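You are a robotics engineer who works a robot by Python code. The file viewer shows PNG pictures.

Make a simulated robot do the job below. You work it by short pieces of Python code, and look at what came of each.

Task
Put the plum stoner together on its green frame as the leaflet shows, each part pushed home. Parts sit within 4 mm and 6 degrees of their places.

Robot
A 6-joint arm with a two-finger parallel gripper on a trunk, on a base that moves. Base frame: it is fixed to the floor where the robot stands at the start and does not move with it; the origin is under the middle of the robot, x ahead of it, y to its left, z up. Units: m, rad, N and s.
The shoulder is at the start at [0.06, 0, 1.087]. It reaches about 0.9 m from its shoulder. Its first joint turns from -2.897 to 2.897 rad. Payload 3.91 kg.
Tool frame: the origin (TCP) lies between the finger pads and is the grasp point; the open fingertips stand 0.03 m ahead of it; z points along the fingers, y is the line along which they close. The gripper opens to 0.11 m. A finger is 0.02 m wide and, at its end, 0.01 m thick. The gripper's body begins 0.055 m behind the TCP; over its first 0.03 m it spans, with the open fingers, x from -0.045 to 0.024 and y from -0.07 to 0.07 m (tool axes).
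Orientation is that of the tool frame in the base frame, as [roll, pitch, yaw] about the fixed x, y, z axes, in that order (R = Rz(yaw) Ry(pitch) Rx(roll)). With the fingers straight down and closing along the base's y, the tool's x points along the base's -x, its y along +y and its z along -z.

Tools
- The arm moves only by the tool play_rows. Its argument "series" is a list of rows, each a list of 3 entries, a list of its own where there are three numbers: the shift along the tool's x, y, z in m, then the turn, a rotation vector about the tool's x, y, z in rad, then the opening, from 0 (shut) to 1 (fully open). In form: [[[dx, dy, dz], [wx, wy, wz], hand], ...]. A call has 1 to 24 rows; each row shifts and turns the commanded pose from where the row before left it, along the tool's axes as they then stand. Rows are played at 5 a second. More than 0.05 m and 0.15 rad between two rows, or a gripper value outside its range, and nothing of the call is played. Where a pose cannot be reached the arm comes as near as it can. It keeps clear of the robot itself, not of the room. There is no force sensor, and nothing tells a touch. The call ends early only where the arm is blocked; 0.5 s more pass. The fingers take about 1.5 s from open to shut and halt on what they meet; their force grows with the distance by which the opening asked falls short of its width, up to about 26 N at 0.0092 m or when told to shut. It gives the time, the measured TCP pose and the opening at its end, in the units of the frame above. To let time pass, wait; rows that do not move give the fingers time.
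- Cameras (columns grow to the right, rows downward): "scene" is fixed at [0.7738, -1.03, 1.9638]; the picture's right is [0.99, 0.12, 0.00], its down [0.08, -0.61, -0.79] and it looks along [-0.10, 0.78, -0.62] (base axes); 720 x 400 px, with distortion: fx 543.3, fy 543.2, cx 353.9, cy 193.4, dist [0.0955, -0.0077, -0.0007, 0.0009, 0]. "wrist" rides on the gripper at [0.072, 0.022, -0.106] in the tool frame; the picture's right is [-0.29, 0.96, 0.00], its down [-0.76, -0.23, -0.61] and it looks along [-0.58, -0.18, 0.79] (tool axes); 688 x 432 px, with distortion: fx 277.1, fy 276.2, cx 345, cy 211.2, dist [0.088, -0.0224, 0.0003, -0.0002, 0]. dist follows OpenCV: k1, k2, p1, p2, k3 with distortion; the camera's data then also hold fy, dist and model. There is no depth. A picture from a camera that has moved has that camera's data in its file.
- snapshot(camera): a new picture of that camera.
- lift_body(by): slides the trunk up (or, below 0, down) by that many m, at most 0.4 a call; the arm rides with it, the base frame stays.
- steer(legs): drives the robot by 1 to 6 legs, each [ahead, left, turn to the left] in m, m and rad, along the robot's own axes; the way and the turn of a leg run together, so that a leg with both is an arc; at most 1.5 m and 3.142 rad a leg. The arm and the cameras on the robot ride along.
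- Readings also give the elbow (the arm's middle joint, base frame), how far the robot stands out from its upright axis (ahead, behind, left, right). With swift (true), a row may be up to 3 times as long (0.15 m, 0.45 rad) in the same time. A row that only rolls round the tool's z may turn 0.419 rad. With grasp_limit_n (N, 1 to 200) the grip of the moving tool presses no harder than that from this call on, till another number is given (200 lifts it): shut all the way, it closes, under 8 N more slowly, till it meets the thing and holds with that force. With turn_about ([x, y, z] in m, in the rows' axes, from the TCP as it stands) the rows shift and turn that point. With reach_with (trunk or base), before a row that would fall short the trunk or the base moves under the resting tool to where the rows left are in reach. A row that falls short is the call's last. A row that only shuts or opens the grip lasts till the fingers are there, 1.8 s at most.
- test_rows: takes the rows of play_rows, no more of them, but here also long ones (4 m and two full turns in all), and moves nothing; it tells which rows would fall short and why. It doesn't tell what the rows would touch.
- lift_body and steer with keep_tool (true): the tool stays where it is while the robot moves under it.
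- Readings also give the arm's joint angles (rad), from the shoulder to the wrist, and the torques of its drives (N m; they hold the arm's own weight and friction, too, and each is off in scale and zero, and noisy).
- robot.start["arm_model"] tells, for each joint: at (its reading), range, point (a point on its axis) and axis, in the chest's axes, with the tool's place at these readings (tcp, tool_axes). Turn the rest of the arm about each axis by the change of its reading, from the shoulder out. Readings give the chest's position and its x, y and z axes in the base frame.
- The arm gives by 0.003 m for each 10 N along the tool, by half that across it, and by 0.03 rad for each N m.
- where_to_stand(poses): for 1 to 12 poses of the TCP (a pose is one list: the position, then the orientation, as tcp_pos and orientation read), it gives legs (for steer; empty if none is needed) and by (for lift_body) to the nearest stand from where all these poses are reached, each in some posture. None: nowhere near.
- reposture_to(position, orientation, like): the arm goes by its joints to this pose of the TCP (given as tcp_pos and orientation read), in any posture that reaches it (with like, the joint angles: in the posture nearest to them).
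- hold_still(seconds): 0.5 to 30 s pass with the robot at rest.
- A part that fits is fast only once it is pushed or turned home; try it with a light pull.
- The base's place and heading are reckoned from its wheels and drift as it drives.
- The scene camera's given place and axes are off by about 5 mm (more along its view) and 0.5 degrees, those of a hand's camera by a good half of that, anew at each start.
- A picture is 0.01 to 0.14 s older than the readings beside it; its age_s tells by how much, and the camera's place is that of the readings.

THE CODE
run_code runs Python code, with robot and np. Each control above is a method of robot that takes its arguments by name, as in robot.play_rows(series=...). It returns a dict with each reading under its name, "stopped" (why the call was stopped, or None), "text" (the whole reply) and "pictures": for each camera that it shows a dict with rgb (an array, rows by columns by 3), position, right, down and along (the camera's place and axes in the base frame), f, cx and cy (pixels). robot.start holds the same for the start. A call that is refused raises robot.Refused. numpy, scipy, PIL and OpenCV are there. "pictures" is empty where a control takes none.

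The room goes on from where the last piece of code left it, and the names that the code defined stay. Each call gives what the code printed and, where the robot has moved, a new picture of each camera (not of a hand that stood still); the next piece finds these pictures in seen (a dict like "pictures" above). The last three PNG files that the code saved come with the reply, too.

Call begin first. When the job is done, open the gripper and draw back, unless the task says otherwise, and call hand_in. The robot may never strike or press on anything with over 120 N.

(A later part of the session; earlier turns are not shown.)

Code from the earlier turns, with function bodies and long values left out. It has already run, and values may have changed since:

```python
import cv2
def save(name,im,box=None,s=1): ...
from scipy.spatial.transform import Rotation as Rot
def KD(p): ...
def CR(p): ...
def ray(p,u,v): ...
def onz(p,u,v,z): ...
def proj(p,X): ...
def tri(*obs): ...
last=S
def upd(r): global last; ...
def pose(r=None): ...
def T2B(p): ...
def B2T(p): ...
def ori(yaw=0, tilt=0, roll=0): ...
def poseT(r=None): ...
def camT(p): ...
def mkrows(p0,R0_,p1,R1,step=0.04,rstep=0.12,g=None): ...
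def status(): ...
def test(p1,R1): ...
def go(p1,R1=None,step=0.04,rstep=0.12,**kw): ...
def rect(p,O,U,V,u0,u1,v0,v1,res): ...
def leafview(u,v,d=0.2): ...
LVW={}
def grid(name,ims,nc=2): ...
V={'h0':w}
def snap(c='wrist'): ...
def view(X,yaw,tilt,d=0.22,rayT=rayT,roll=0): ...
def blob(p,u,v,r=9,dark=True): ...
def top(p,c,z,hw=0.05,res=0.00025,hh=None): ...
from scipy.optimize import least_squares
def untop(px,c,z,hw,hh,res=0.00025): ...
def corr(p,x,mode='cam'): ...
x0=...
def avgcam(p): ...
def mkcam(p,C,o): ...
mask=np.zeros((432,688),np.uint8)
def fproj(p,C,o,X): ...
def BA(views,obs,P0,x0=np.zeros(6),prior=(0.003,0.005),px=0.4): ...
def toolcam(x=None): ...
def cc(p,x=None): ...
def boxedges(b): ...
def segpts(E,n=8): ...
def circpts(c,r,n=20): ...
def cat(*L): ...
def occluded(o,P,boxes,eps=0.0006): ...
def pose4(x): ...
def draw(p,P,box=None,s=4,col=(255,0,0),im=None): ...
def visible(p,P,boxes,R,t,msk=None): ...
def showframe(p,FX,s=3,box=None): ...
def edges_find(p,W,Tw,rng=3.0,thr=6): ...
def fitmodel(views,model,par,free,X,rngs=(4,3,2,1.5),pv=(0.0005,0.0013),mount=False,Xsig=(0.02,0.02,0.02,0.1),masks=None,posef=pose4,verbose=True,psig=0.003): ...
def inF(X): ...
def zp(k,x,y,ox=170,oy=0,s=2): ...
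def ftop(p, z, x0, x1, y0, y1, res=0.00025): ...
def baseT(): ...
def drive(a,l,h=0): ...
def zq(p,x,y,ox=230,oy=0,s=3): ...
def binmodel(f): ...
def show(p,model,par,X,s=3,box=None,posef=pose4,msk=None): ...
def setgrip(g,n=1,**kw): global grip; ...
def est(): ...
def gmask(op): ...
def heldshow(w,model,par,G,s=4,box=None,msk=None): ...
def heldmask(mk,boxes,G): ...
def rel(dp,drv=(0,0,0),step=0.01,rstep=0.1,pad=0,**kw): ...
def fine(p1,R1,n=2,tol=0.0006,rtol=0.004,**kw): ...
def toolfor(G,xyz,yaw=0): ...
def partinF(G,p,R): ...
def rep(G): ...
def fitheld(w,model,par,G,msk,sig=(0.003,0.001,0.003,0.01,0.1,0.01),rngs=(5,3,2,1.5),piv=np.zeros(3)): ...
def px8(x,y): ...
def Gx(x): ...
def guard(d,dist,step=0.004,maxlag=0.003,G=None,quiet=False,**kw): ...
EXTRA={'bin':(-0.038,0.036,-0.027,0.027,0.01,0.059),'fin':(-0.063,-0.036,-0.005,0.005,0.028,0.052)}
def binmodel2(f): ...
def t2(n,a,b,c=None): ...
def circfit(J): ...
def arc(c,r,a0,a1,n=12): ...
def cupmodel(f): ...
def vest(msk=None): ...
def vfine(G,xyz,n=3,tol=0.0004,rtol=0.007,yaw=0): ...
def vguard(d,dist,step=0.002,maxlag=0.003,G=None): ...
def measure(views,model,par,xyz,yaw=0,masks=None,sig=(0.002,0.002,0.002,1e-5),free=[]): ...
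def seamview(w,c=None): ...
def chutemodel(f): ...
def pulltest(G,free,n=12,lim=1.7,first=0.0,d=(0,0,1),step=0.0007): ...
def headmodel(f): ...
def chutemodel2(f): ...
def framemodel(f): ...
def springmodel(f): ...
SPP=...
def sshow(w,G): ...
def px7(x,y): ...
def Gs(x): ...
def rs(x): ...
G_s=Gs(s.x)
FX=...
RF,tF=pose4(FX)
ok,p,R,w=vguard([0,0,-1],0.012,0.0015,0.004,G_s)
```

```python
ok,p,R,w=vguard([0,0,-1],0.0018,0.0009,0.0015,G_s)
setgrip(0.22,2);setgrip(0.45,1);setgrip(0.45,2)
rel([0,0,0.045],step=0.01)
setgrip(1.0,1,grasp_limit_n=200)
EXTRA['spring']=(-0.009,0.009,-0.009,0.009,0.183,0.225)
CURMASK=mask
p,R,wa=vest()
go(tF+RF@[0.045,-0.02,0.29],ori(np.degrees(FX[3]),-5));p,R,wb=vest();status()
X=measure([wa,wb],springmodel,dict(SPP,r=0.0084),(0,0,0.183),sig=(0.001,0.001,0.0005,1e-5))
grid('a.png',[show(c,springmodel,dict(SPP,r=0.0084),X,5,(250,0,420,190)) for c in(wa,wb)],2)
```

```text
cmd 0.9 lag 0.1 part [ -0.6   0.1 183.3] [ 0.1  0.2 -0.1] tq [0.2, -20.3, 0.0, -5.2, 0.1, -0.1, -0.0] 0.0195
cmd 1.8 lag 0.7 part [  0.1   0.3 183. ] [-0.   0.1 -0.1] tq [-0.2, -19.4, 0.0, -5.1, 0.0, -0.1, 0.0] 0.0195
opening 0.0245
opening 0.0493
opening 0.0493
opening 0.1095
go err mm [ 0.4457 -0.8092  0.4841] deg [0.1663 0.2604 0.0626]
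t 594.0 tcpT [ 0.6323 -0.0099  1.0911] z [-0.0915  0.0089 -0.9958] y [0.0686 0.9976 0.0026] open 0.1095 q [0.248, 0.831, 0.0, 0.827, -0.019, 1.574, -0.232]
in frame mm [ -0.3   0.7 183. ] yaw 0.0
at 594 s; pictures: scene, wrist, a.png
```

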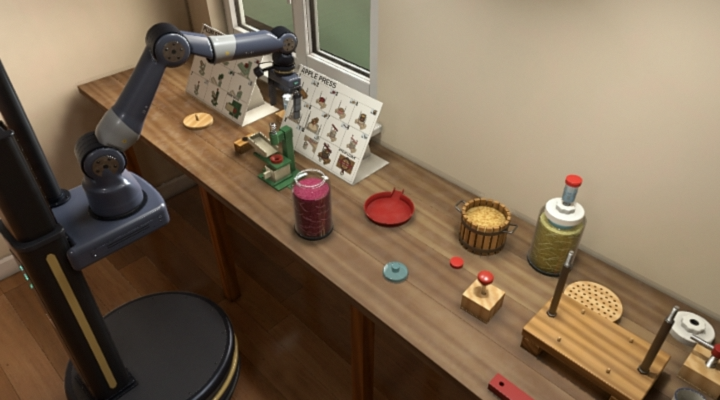

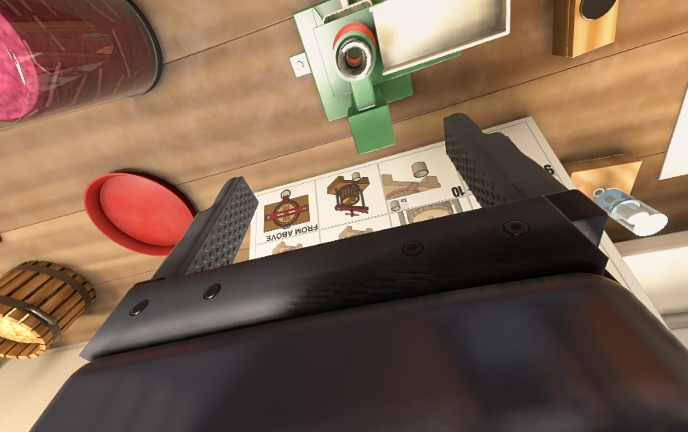

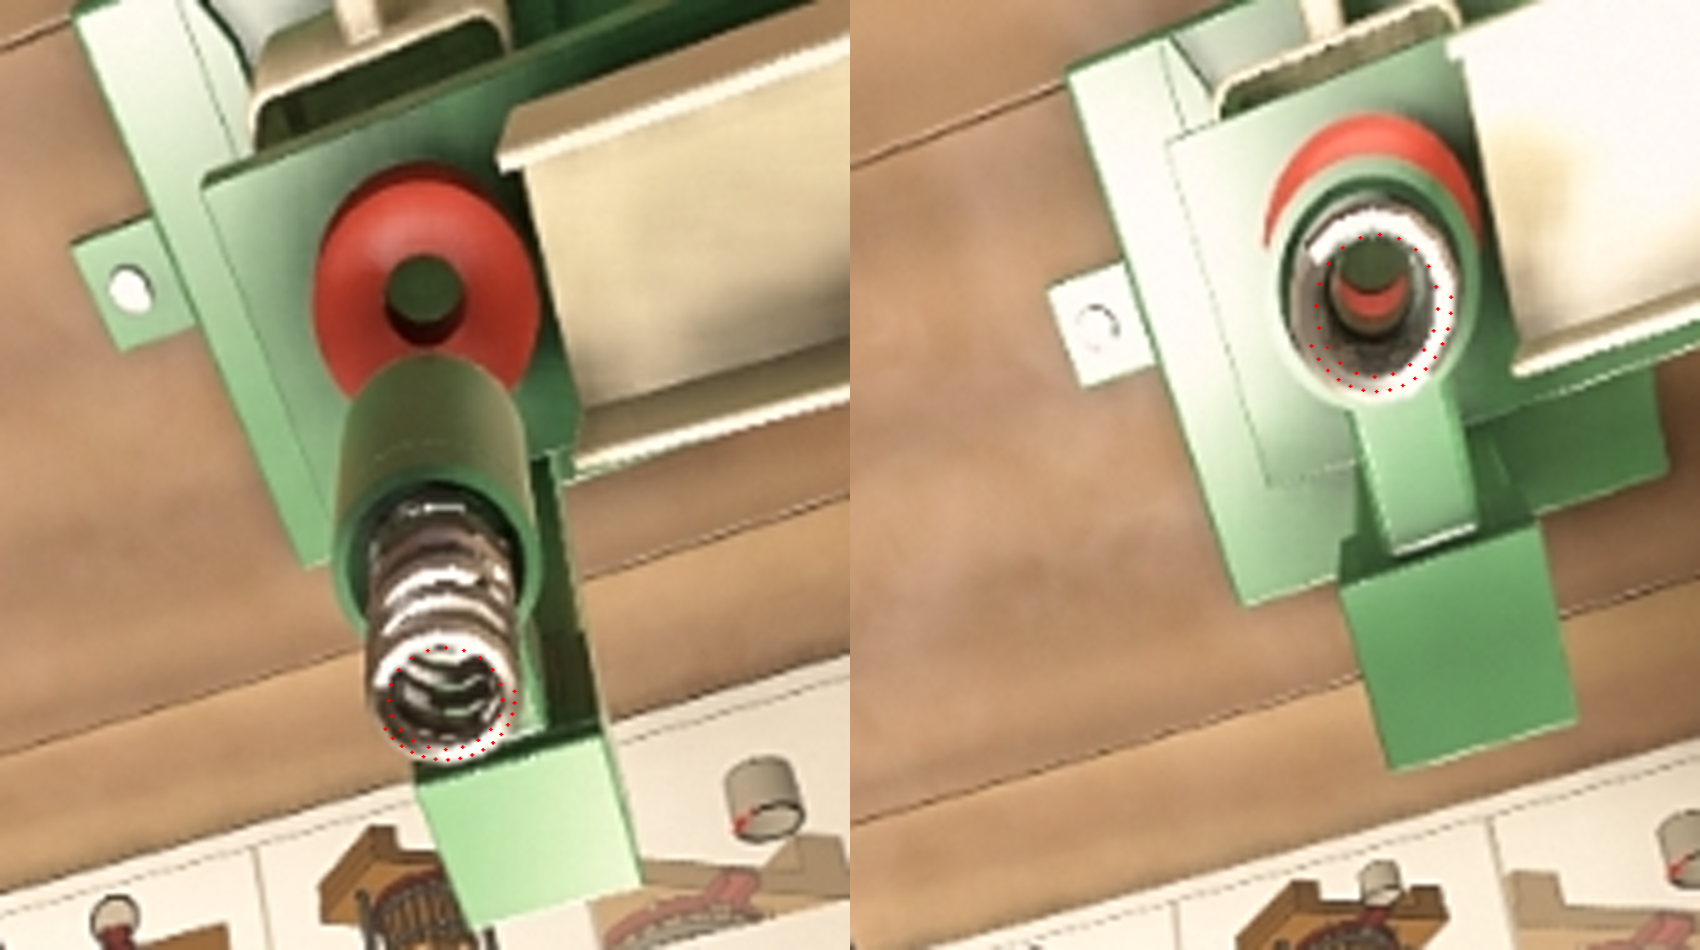

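```python
rel([-0.03,0,0.06],step=0.03)
b=baseT()
go([b[0]+0.45,b[1]-0.03,1.18],ori(0,0))
r=upd(robot.steer(legs=[[0.0,-0.90,0]]));print(baseT());status()
V['s5']=snap();save('a.png',seamview(cc(V['s5'])))
```

```text
go err mm [-0.6581  1.0642  2.4   ] deg [0.1485 0.0575 0.1485]
[-0.0092 -0.7207 -0.069 ]
t 601.3 tcpT [ 0.4372 -0.7557  1.1805] z [-0.002   0.0016 -1.    ] y [0.0074 1.     0.0016] open 0.1095 q [0.016, 0.234, 0.0, 1.428, 0.003, 1.482, -0.073]
at 601 s; pictures: scene, wrist, a.png
```

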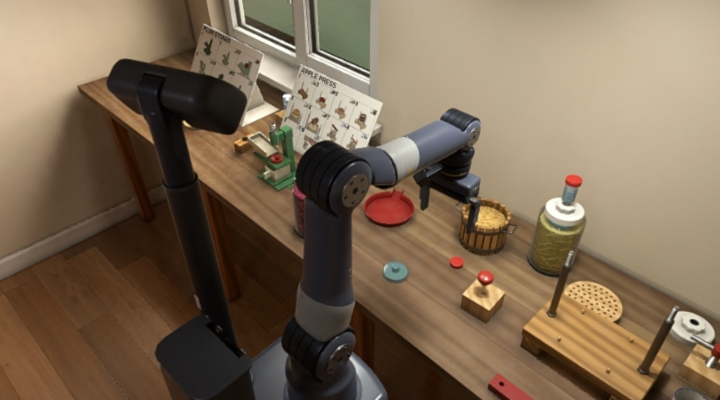

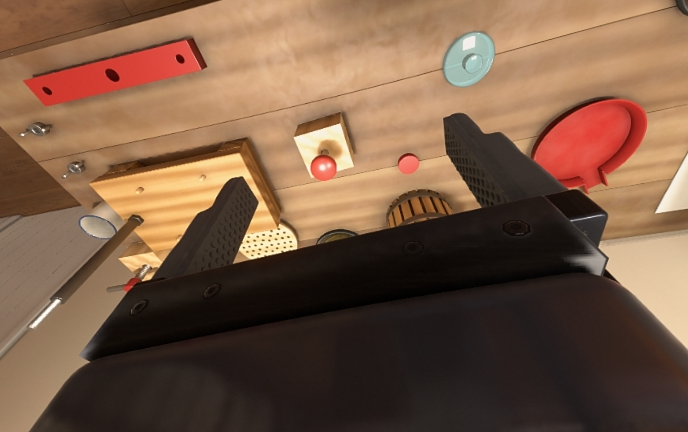

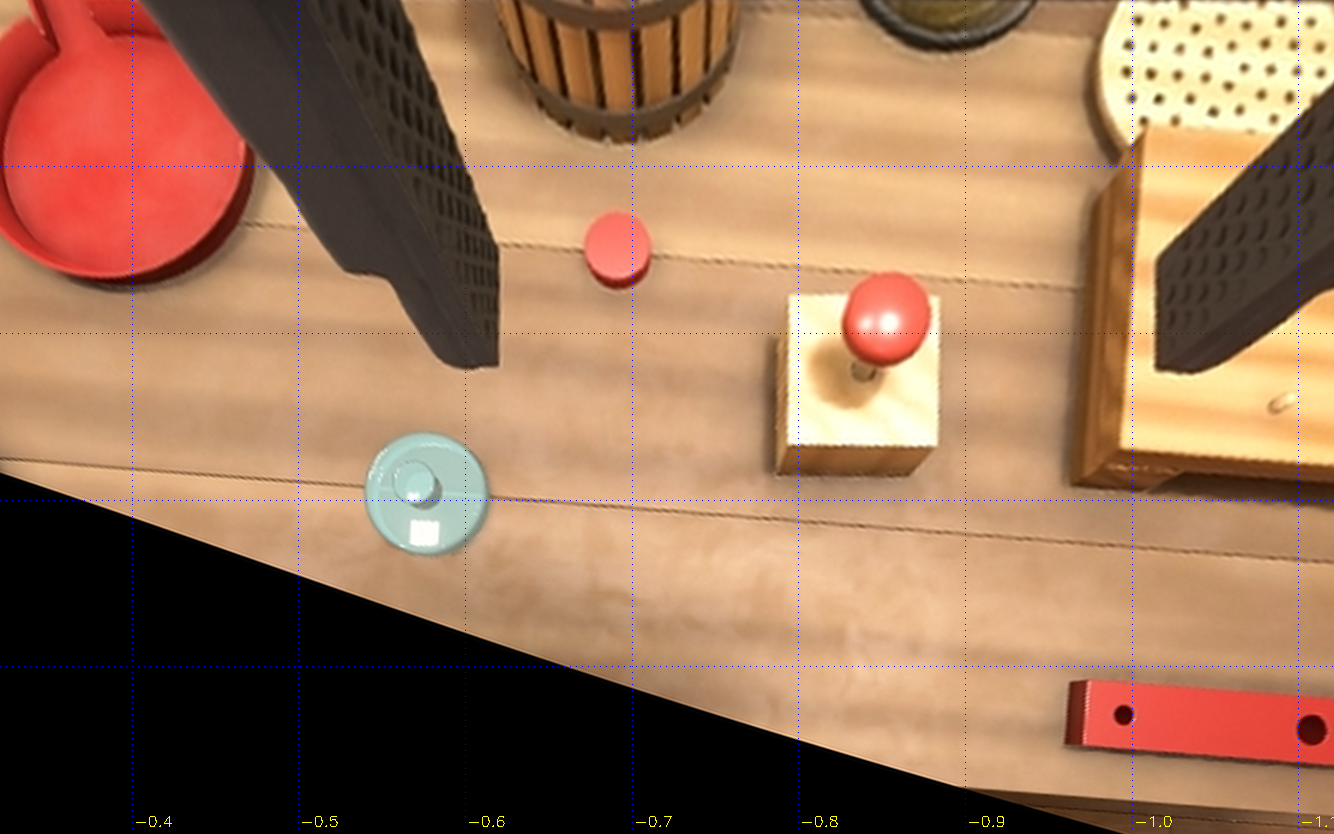

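```python
PL=np.array([0.554,-0.827,0.90])
go([0.48,-0.78,1.08],ori(-30,15))
V['q0']=view(PL,-60,40,0.21);status()
V['q1']=view(PL,-20,20,0.22);status()
V['q2']=view(PL,25,40,0.22);status()
V['q3']=view(PL,0,-5,0.23);status()
grid('a.png',[cv2.resize(V['q%d'%k]['rgb'][0:190,265:425],None,fx=4.5,fy=4.5,interpolation=cv2.INTER_CUBIC) for k in range(4)],2)
```

```text
go err mm [ 0.1634 -0.241   0.7   ] deg [ 0.2145 -0.1368  0.1937]
go err mm [-0.0571 -0.4977 -0.2143] deg [-0.1854 -0.2373 -0.2134]
t 604.9 tcpT [ 0.525  -0.7857  0.9807] z [ 0.3225 -0.5603 -0.7629] y [0.8679 0.4968 0.002 ] open 0.1095 q [-0.195, 0.641, 0.0, 1.716, -1.019, 0.775, 1.941]
go err mm [-0.0713 -0.1294 -0.879 ] deg [-0.0049  0.5544  0.0255]
t 606.7 tcpT [ 0.5285 -0.8214  1.0005] z [ 0.3123 -0.1169 -0.9427] y [ 0.3416  0.9398 -0.0034] open 0.1095 q [0.11, 0.543, 0.0, 1.646, -0.103, 0.62, 0.244]
go err mm [ 1.6112 -0.6801  1.2698] deg [-0.0796 -0.4083 -0.1345]
t 608.9 tcpT [ 0.5036 -0.8556  0.9877] z [ 0.5886  0.2692 -0.7622] y [-0.4205  0.9073 -0.0043] open 0.1095 q [0.445, 0.565, 0.0, 1.824, 1.136, 0.611, -1.868]
go err mm [-1.6263 -0.0297 -1.0551] deg [-0.034   0.1566  0.1516]
t 611.0 tcpT [ 0.5699 -0.8295  1.0115] z [-0.0899 -0.0008 -0.996 ] y [-0.0026  1.     -0.0006] open 0.1095 q [0.127, 0.803, 0.0, 1.121, -0.016, 1.306, -0.19]
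at 611 s; pictures: scene, wrist, a.png
```

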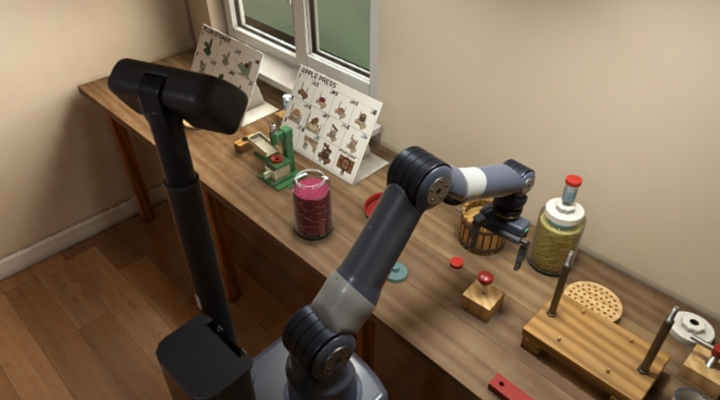

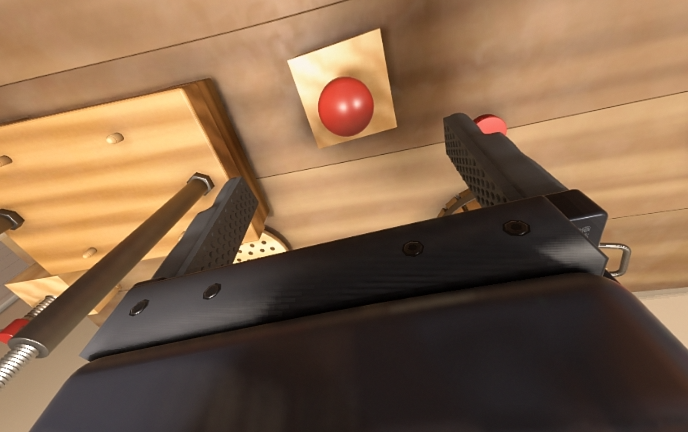

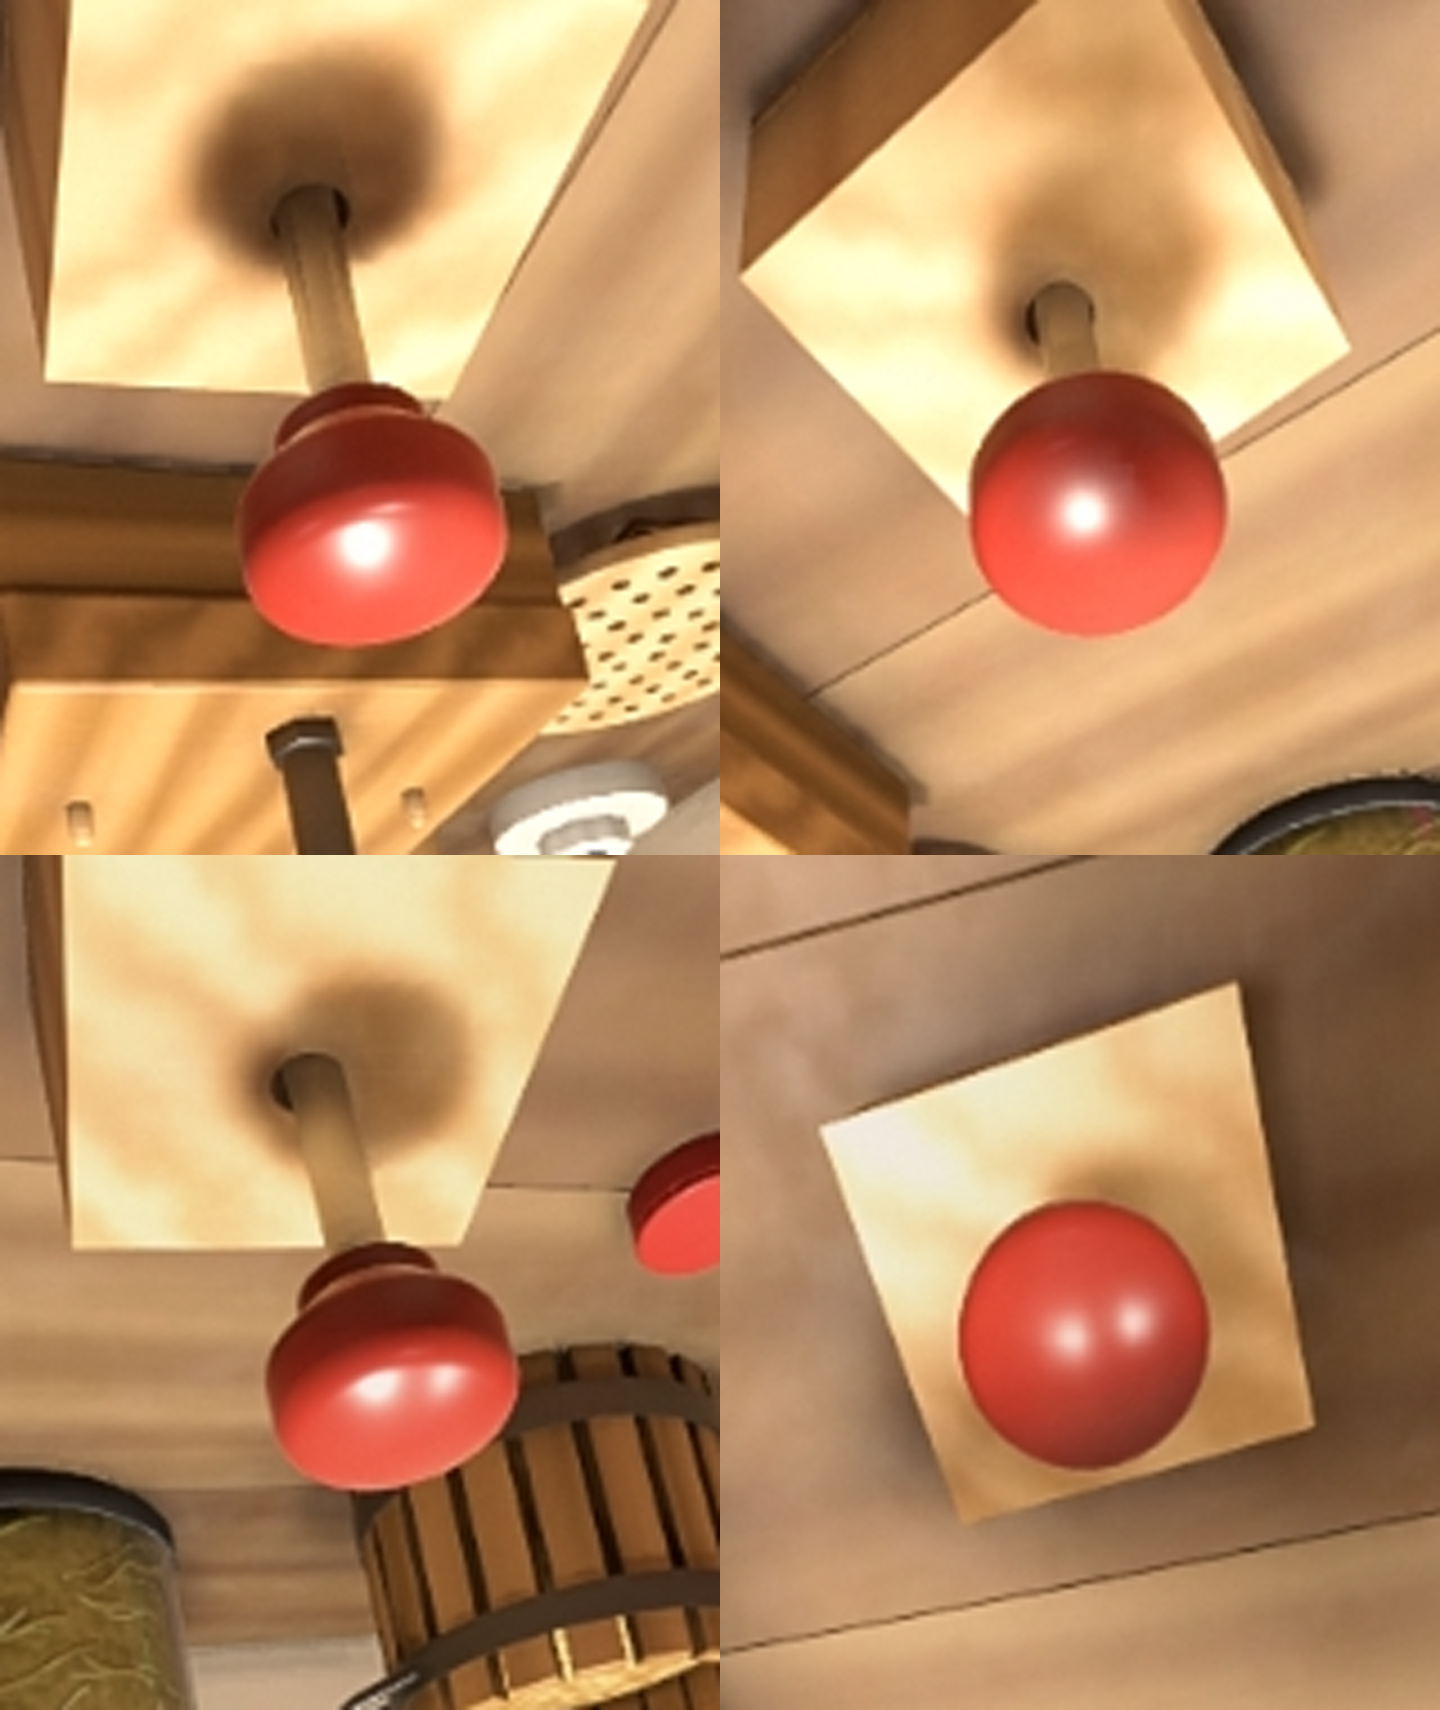

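```python
qv=[cc(V['q%d'%k]) for k in range(4)]
def redhull(p,seed,s=4,R=50):
    u,v=seed;x0,y0=max(0,u-R),max(0,v-R);im=cv2.resize(p['rgb'][y0:v+R,x0:u+R].astype(np.float32),None,fx=s,fy=s,interpolation=cv2.INTER_CUBIC)
    r_,g_,b_=im[...,0],im[...,1],im[...,2];m=((g_/(r_+1)<0.47)&(b_/(g_+1)>0.62)).astype(np.uint8)
    m=cv2.morphologyEx(m,cv2.MORPH_OPEN,np.ones((5,5)))
    n,lab,st,ce=cv2.connectedComponentsWithStats(m);k=1+np.argmax(st[1:,4])
    pts=np.argwhere(lab==k)[:,::-1].astype(np.int32);h=cv2.convexHull(pts)[:,0]
    return (h+0.5)/s-0.5+[x0,y0]
seeds=[(347,117),(348,112),(351,112),(346,106)]
hulls=[redhull(p,sd) for p,sd in zip(qv,seeds)]
ang=np.arange(36)*np.pi/18;DD=np.c_[np.cos(ang),np.sin(ang)]
def knobpts(pr):
    r1,r,h2,h3,r5,h4,r6,h5=pr
    return np.vstack([circpts((0,0,z),rr,48)[0] for rr,z in((r1,0),(r,h2),(r,h3),(r5,h4),(r6,h5))])
def axR(a,b): return Rot.from_rotvec([a,b,0]).as_matrix()
hole=tri(*[zq(qv[k],x,y,265,0,4.5) for k,(x,y) in {0:(311,216),1:(340,319),2:(308,230)}.items()]);print('hole',hole)
print('corner',tri(zq(qv[1],21,275,265,0,4.5),zq(qv[3],100,274,265,0,4.5),zq(qv[0],45,380,265,0,4.5)))
rodE={0:[((280,235),(309,388)),((343,215),(370,378))],1:[((320,325),(325,378)),((374,315),(379,369))],2:[((288,235),(329,395)),((346,225),(384,385))]}
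def rs(x):
    t=x[:3];R_=axR(*x[3:5]);P=knobpts(x[5:13])@R_.T+t;out=[]
    for p,h in zip(qv,hulls):
        uv=fproj(p,CR(p),p['position'],P);out.append(((uv@DD.T).max(0)-(h@DD.T).max(0))/0.6)
    for k,ed in rodE.items():
        for e in ed:
            for xy in e:
                o,d=ray(*zq(qv[k],*xy,265,0,4.5));n=np.cross(d,R_[:,2]);n/=np.linalg.norm(n);out.append([(abs((t-o)@n)-x[13])/0.0002])
    return np.concatenate(out+[(x[5:]-x0[5:])/0.003])
x0=np.r_[0.553,-0.826,0.897,0,0,0.012,0.02,0.012,0.021,0.017,0.026,0.008,0.029,0.005]
s=least_squares(rs,x0,x_scale=0.001,loss='soft_l1');print(s.x,np.sqrt(np.mean(s.fun**2)),np.degrees(s.x[3:5]))
PX=s.x.copy()
ims=[]
for p,h in zip(qv,hulls):
    a=draw(p,knobpts(PX[5:13])@axR(*PX[3:5]).T+PX[:3],(295,55,400,160),6,(0,255,0))
    cv2.polylines(a,[np.round((h-[295,55]+0.5)*6-0.5).astype(np.int32)],True,(0,0,255),1);ims.append(a)
grid('a.png',ims,2)
```

```text
hole (array([ 0.5554, -0.826 ,  0.8562]), array([0.0005, 0.0007, 0.0003]))
corner (array([ 0.5148, -0.8652,  0.8561]), array([0.0008, 0.0005, 0.0008]))
[ 0.5528 -0.8238  0.9056 -0.0096 -0.0119  0.      0.0192  0.0131  0.0131  0.0172  0.0172  0.0061  0.0232  0.0048] 2.681826759223076 [-0.5495 -0.6835]
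at 611 s; pictures: a.png
```

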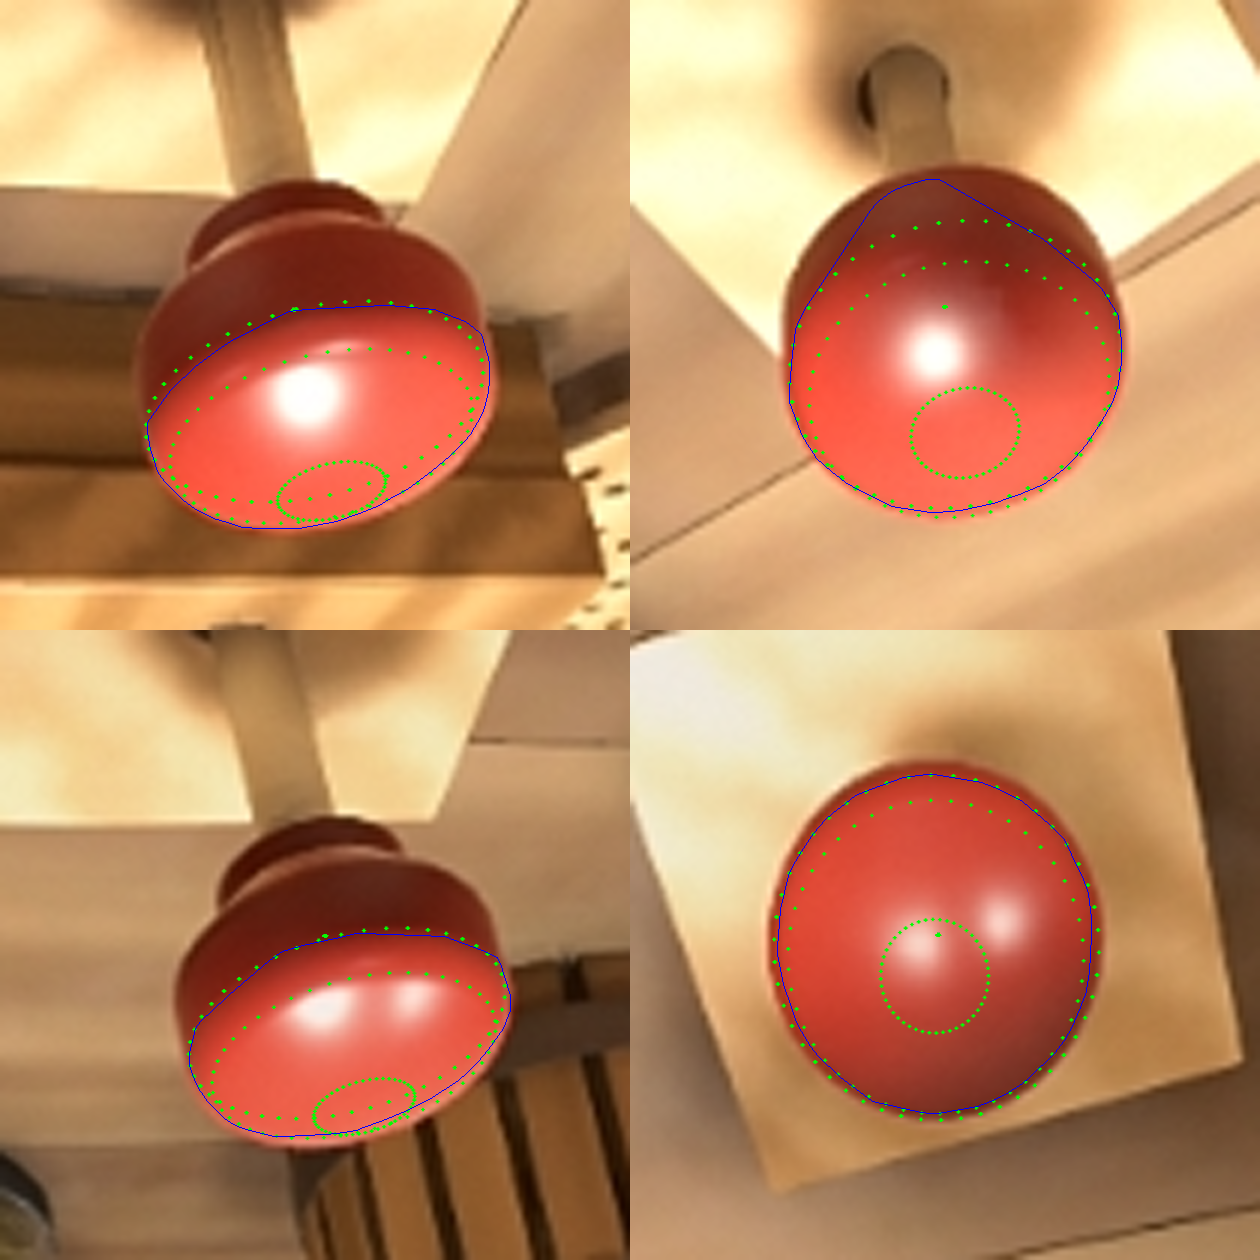

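```python
def redhull(p,seed,s=4,R=45,thr=0.49):
    u,v=seed;x0,y0=max(0,u-R),max(0,v-R);im=cv2.resize(p['rgb'][y0:v+R,x0:u+R].astype(np.float32),None,fx=s,fy=s,interpolation=cv2.INTER_CUBIC)
    r_,g_,b_=im[...,0],im[...,1],im[...,2];m=((g_/(r_+1)<thr)).astype(np.uint8)
    m=cv2.morphologyEx(m,cv2.MORPH_OPEN,cv2.getStructuringElement(cv2.MORPH_ELLIPSE,(15,15)))
    n,lab,st,ce=cv2.connectedComponentsWithStats(m);k=1+np.argmax(st[1:,4])
    pts=np.argwhere(lab==k)[:,::-1].astype(np.int32);h=cv2.convexHull(pts)[:,0]
    return (h+0.5)/s-0.5+[x0,y0]
hulls=[redhull(p,sd) for p,sd in zip(qv,seeds)]
s=least_squares(rs,x0,x_scale=0.001,loss='soft_l1');print(s.x,np.sqrt(np.mean(s.fun**2)),np.degrees(s.x[3:5]))
PX=s.x.copy()
ims=[]
for p,h in zip(qv,hulls):
    a=draw(p,knobpts(PX[5:13])@axR(*PX[3:5]).T+PX[:3],(295,55,400,160),6,(0,255,0))
    cv2.polylines(a,[np.round((h-[295,55]+0.5)*6-0.5).astype(np.int32)],True,(0,0,255),1);ims.append(a)
grid('a.png',ims,2)
```

```text
[ 0.553  -0.8238  0.8993 -0.0229 -0.0441  0.0112  0.0193  0.0116  0.0208  0.017   0.0238  0.0084  0.029   0.0049] 2.258143718621532 [-1.3098 -2.5296]
at 611 s; pictures: a.png
```

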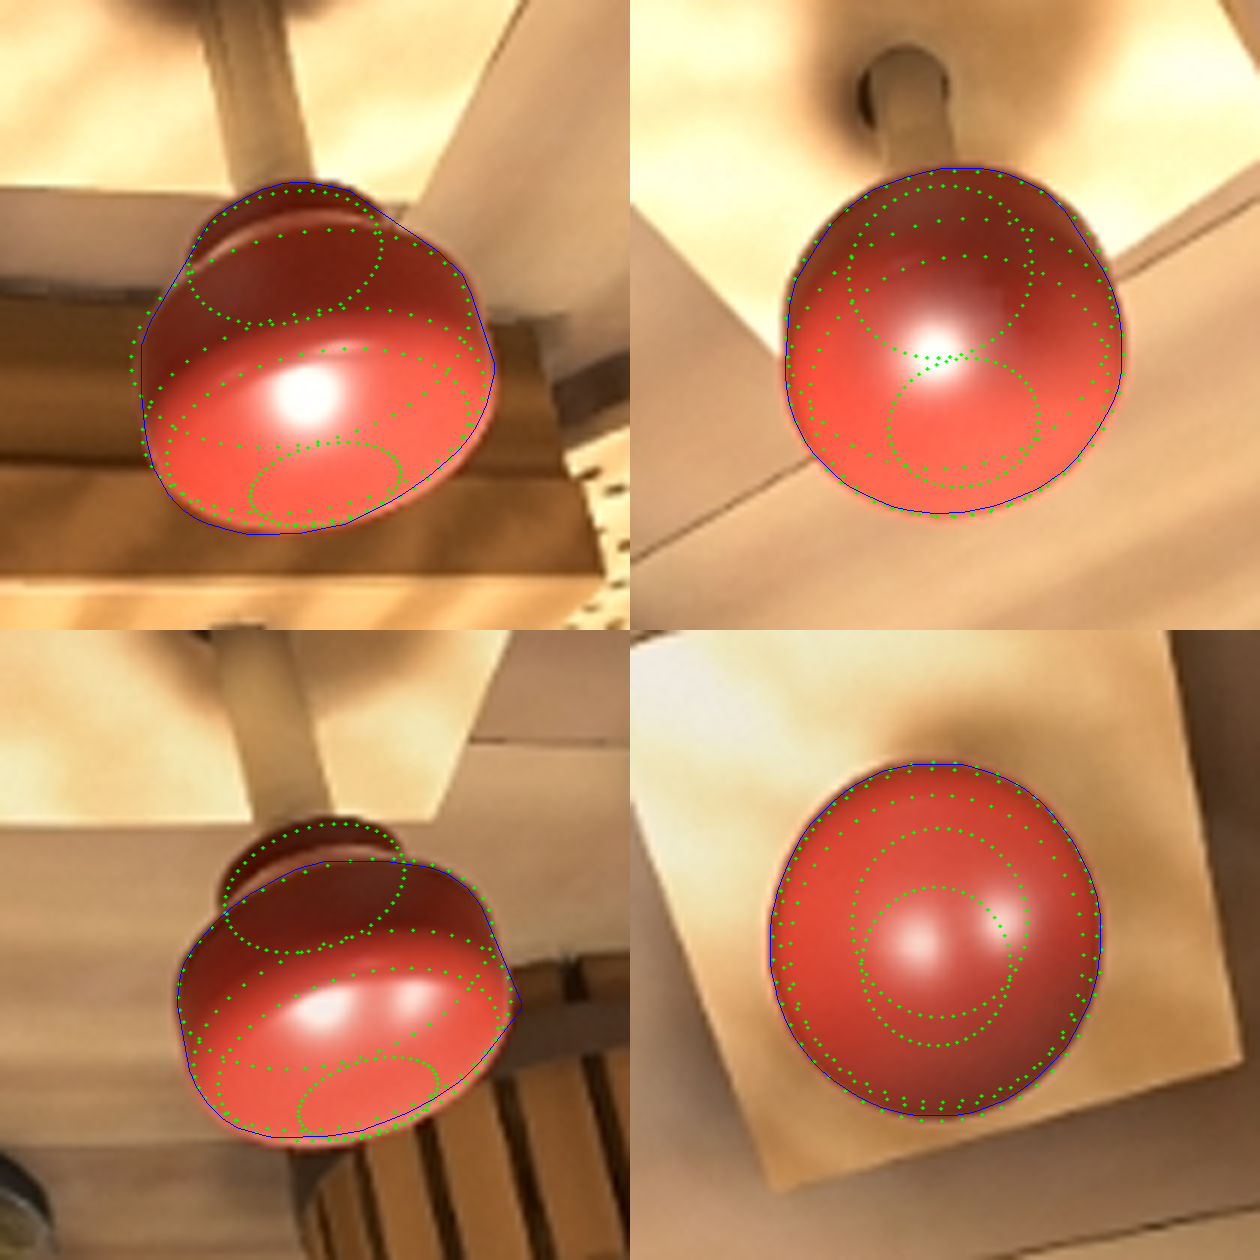

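```python
import inspect
status()
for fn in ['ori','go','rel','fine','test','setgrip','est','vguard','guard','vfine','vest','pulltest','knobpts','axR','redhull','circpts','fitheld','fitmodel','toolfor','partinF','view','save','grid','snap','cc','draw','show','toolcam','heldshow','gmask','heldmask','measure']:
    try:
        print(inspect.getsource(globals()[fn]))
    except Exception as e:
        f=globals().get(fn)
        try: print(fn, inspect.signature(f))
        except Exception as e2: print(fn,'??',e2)
print(PX)
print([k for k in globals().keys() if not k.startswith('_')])
```

```text
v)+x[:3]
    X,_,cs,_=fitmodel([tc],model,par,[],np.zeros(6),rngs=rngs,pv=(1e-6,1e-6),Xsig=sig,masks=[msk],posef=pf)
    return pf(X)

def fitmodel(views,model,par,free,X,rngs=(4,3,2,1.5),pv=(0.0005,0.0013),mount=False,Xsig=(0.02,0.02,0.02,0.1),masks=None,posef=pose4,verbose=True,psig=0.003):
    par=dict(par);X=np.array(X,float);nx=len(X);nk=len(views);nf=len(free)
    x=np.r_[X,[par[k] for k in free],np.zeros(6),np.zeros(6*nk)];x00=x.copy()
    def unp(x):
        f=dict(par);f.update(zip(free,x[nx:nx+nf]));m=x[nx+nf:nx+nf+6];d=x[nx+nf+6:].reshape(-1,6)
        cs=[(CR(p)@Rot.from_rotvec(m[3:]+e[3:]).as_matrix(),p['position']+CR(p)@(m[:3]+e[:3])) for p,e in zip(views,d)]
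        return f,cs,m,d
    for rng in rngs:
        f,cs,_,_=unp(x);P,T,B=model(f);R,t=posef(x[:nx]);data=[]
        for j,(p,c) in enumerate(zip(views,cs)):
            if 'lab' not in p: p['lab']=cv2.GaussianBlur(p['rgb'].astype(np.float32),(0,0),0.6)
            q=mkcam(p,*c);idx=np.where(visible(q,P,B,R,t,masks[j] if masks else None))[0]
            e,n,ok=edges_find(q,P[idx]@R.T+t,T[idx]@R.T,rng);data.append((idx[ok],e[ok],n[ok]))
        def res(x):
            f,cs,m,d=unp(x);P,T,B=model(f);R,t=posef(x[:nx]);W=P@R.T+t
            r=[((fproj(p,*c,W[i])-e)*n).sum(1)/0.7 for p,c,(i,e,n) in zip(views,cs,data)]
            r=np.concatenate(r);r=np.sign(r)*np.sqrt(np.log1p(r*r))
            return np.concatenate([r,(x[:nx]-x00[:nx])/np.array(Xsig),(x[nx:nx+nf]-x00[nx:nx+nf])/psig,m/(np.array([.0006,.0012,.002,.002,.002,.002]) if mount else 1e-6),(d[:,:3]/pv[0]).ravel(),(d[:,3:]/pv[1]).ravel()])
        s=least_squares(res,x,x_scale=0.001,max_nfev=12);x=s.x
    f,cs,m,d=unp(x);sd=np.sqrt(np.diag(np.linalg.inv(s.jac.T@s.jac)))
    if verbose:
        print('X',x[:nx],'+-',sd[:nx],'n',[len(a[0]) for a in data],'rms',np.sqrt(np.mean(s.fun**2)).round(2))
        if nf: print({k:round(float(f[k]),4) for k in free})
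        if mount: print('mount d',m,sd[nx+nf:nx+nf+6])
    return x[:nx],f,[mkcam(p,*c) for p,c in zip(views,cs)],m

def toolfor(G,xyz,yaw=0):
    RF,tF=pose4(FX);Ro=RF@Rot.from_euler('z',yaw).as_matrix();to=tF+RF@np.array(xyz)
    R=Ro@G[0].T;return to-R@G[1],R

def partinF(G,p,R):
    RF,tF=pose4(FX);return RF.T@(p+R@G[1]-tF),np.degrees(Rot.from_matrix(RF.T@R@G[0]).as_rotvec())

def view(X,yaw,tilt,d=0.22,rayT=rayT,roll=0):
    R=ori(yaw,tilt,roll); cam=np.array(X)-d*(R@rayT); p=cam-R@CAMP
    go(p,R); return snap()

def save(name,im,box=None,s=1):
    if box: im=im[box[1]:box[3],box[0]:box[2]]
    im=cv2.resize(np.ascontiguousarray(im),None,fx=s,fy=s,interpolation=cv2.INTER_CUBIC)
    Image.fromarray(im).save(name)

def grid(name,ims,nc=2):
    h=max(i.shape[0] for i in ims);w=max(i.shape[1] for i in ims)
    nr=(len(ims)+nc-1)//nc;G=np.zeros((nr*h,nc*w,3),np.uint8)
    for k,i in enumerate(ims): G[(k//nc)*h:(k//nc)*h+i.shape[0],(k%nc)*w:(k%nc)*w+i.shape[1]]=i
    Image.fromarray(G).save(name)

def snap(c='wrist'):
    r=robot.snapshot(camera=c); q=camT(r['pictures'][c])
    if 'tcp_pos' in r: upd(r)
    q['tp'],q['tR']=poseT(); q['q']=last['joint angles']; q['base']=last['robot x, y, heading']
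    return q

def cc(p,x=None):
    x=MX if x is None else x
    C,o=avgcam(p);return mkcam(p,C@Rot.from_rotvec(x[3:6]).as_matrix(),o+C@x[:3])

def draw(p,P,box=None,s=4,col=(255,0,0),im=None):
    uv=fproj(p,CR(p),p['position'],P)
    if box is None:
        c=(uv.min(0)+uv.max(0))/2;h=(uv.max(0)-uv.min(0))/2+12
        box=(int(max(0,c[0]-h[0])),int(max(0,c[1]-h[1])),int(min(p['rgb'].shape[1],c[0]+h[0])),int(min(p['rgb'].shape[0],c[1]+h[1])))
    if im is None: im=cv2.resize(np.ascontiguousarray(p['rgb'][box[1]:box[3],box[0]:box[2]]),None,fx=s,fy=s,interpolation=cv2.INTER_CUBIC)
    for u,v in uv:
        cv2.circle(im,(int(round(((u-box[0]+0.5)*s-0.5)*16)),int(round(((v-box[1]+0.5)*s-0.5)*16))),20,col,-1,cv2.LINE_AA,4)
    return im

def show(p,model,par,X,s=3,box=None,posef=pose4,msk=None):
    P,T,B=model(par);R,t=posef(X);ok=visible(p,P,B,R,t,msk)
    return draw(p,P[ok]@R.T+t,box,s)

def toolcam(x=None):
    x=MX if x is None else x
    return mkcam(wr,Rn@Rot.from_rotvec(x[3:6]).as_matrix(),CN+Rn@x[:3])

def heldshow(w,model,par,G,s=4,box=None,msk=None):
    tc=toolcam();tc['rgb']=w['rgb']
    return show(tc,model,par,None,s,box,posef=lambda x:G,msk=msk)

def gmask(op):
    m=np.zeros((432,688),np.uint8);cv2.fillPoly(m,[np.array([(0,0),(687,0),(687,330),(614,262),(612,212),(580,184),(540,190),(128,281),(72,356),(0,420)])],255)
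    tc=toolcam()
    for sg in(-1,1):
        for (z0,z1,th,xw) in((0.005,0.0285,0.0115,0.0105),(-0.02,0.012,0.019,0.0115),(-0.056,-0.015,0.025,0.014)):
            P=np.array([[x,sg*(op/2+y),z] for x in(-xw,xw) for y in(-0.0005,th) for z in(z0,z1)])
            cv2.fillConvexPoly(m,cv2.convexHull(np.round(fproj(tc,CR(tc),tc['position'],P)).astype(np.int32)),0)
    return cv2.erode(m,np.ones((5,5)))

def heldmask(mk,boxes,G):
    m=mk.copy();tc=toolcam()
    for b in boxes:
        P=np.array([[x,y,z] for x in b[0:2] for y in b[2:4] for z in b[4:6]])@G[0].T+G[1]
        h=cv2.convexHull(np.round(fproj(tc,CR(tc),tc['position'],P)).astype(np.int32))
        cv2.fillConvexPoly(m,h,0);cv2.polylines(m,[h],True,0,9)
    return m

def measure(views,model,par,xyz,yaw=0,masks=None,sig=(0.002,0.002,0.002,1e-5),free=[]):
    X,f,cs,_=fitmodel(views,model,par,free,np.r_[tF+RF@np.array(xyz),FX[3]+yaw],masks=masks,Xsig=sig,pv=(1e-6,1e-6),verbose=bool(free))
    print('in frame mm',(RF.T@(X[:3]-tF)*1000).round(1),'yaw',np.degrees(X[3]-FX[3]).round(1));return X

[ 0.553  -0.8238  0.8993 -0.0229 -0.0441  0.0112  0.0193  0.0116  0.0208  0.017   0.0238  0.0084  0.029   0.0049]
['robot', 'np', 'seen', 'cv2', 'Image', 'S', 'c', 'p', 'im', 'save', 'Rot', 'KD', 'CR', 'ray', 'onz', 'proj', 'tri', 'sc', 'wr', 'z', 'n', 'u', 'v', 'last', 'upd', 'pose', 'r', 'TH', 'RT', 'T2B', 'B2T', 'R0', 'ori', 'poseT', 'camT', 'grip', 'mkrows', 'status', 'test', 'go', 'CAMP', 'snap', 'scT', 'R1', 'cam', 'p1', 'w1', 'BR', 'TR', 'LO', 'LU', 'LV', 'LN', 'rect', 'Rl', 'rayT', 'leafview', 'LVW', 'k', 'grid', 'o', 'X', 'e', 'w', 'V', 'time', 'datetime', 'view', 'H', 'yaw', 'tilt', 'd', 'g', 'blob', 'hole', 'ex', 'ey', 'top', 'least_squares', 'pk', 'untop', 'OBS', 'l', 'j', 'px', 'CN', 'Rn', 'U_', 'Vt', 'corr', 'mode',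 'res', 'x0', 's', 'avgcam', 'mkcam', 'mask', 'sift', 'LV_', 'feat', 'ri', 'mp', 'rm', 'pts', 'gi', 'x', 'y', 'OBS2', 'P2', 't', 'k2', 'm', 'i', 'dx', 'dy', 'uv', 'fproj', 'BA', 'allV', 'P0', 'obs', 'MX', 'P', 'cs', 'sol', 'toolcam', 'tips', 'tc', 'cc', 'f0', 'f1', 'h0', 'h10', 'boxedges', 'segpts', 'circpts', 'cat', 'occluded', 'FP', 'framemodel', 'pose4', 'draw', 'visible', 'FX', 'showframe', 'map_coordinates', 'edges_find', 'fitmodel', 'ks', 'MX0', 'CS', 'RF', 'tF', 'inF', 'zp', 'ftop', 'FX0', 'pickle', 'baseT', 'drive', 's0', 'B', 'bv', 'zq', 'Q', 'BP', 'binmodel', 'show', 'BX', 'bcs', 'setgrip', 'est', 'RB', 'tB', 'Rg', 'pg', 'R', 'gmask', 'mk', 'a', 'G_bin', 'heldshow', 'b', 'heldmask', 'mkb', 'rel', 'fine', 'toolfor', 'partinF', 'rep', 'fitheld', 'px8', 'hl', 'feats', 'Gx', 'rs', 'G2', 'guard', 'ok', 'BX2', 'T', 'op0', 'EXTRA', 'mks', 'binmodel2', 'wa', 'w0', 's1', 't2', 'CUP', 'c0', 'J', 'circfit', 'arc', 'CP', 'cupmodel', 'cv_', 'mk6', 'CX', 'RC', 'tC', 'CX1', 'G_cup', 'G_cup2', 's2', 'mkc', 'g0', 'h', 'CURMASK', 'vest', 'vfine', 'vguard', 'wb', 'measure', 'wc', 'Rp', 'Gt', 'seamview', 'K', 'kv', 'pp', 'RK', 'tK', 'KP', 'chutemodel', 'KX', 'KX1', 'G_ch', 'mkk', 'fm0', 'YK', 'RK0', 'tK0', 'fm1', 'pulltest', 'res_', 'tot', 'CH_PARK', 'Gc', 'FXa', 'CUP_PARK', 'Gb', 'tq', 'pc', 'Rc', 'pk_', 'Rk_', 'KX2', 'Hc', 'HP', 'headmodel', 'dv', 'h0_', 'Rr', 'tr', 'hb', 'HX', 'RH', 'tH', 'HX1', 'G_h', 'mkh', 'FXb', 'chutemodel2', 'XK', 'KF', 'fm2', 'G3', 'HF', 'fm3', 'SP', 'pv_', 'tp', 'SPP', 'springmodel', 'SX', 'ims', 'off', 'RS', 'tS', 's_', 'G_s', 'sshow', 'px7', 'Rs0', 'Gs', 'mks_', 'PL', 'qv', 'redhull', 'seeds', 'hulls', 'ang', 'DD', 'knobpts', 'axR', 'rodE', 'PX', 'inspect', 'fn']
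at 611 s; pictures: none, as the robot has not moved
```

```python
status()
```

```text
t 611.0 tcpT [ 0.5699 -0.8295  1.0115] z [-0.0899 -0.0008 -0.996 ] y [-0.0026  1.     -0.0006] open 0.1095 q [0.127, 0.803, 0.0, 1.121, -0.016, 1.306, -0.19]
at 611 s; pictures: none, as the robot has not moved
```

```python
w=snap(); save('a.png',w['rgb'],s=2); s=robot.snapshot(camera='scene'); save('b.png',s['pictures']['scene']['rgb'],s=2)
print(last.keys())
```

```text
dict_keys(['stopped', 'text', 'time', 'tcp_pos', 'orientation', 'opening', 'joint angles', 'joint torques', 'elbow', "joints allow a turn about the tool's z of", 'trunk travel left (down, up)', 'robot x, y, heading', 'stands out', 'chest position', 'chest axes', 'pictures'])
at 611 s; pictures: a.png, b.png
```

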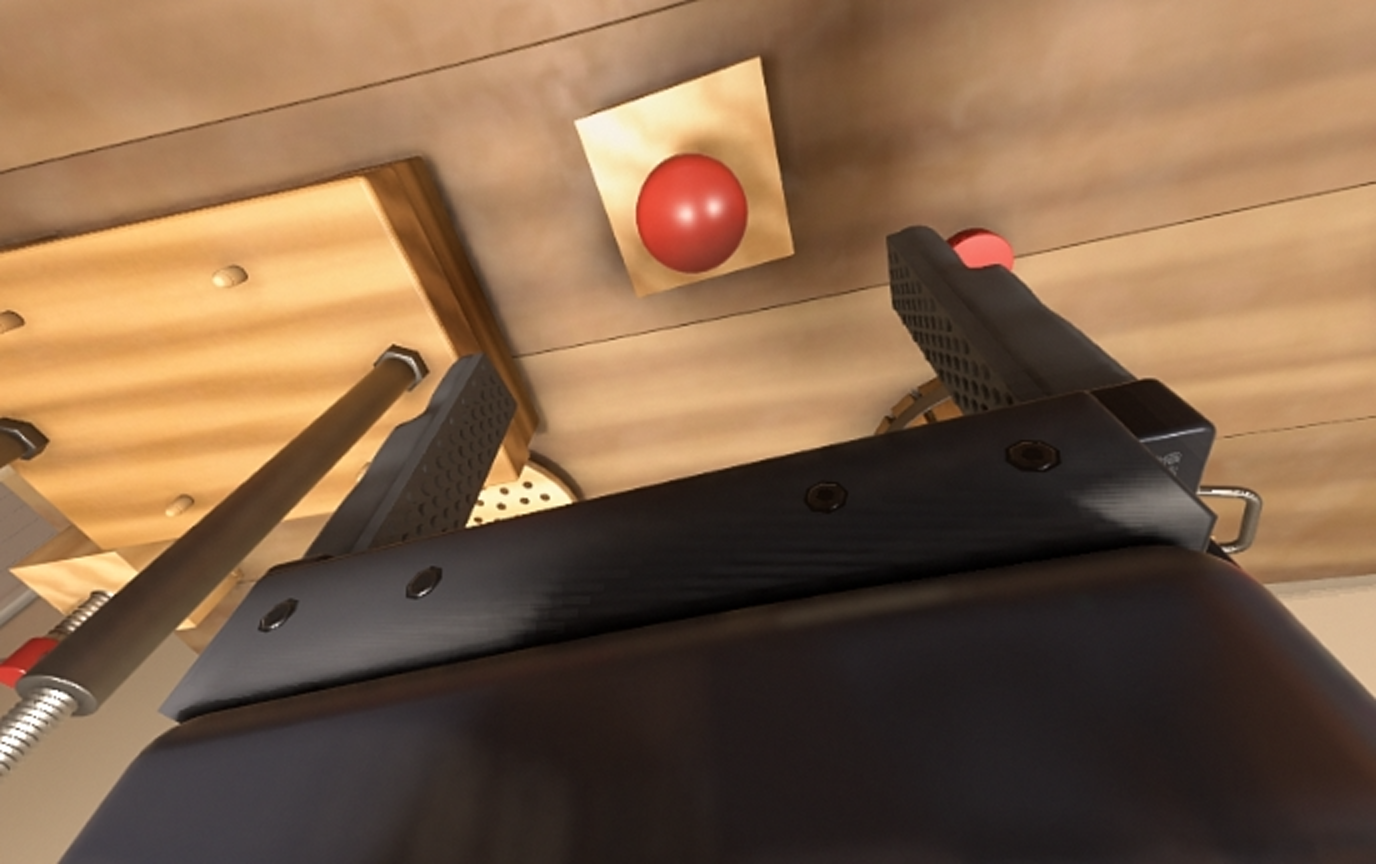

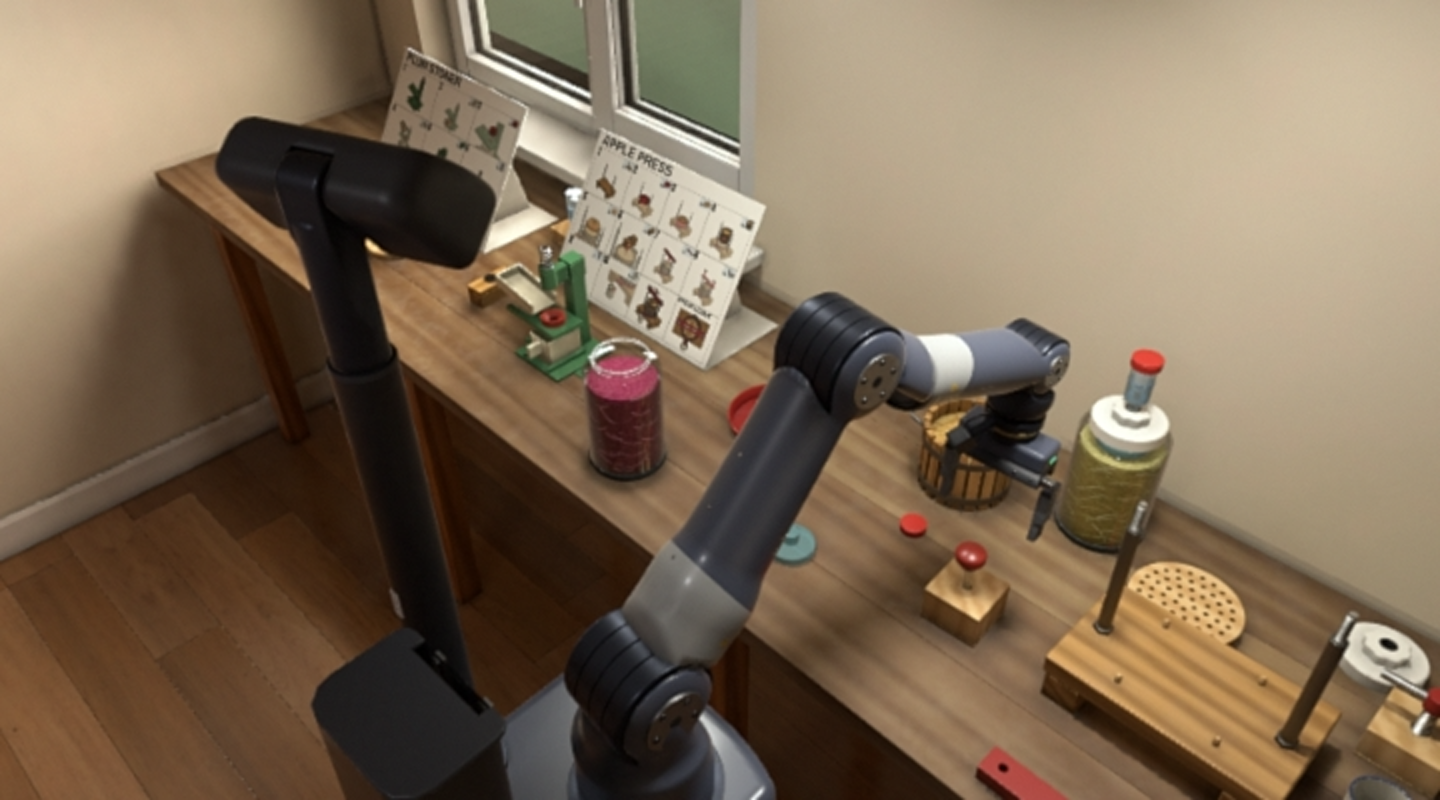

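```python
print(len(qv), type(qv))
Rp_=axR(PX[3],PX[4]); KPts=knobpts(PX[5:13])@Rp_.T+PX[:3]
ims=[]
for q in (qv.values() if isinstance(qv,dict) else qv):
    uv=fproj(q,CR(q),q['position'],np.array([[0.554,-0.825,0.895]]))[0]
    box=(int(max(0,uv[0]-70)),int(max(0,uv[1]-70)),int(uv[0]+70),int(uv[1]+70))
    ims.append(cv2.resize(np.ascontiguousarray(q['rgb'][box[1]:box[3],box[0]:box[2]]),None,fx=5,fy=5,interpolation=cv2.INTER_CUBIC))
    print(q['position'],q['along'])
grid('a.png',ims,2)
print(type(LVW), [k for k in V.keys()])
```

```text
4 <class 'list'>
[ 0.4842 -0.6668  1.0187] [ 0.32   -0.9194 -0.2286]
[ 0.4406 -0.7643  1.08  ] [ 0.7033 -0.4477 -0.5522]
[ 0.3809 -0.8852  1.0251] [ 0.9442  0.2388 -0.2268]
[ 0.51   -0.8054  1.1258] [ 0.5092 -0.178  -0.8421]
<class 'dict'> ['h0', 'h1', 'h2', 'h3', 'h4', 'h5', 'h6', 'h7', 'h8', 'h9', 'h10', 'f0', 'f1', 'f2', 'f3', 'f4', 'f5', 'f6', 'f7', 's0', 'b0', 'b1', 'b2', 'b3', 'g0', 'g1', 'g2', 'g3', 'i0', 'i1', 'i2', 'i3', 's1', 'c0', 'c1', 'c2', 's2', 's3', 'k0', 'k1', 'k2', 'k3', 'k4', 'k5', 'g4', 'g5', 'c3', 'c4', 'k6', 'k7', 'd0', 'd1', 'd2', 'e0', 'e1', 'e2', 's4', 'p0', 'p1', 'p2', 'p3', 's5', 'q0', 'q1', 'q2', 'q3']
at 611 s; pictures: a.png
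```

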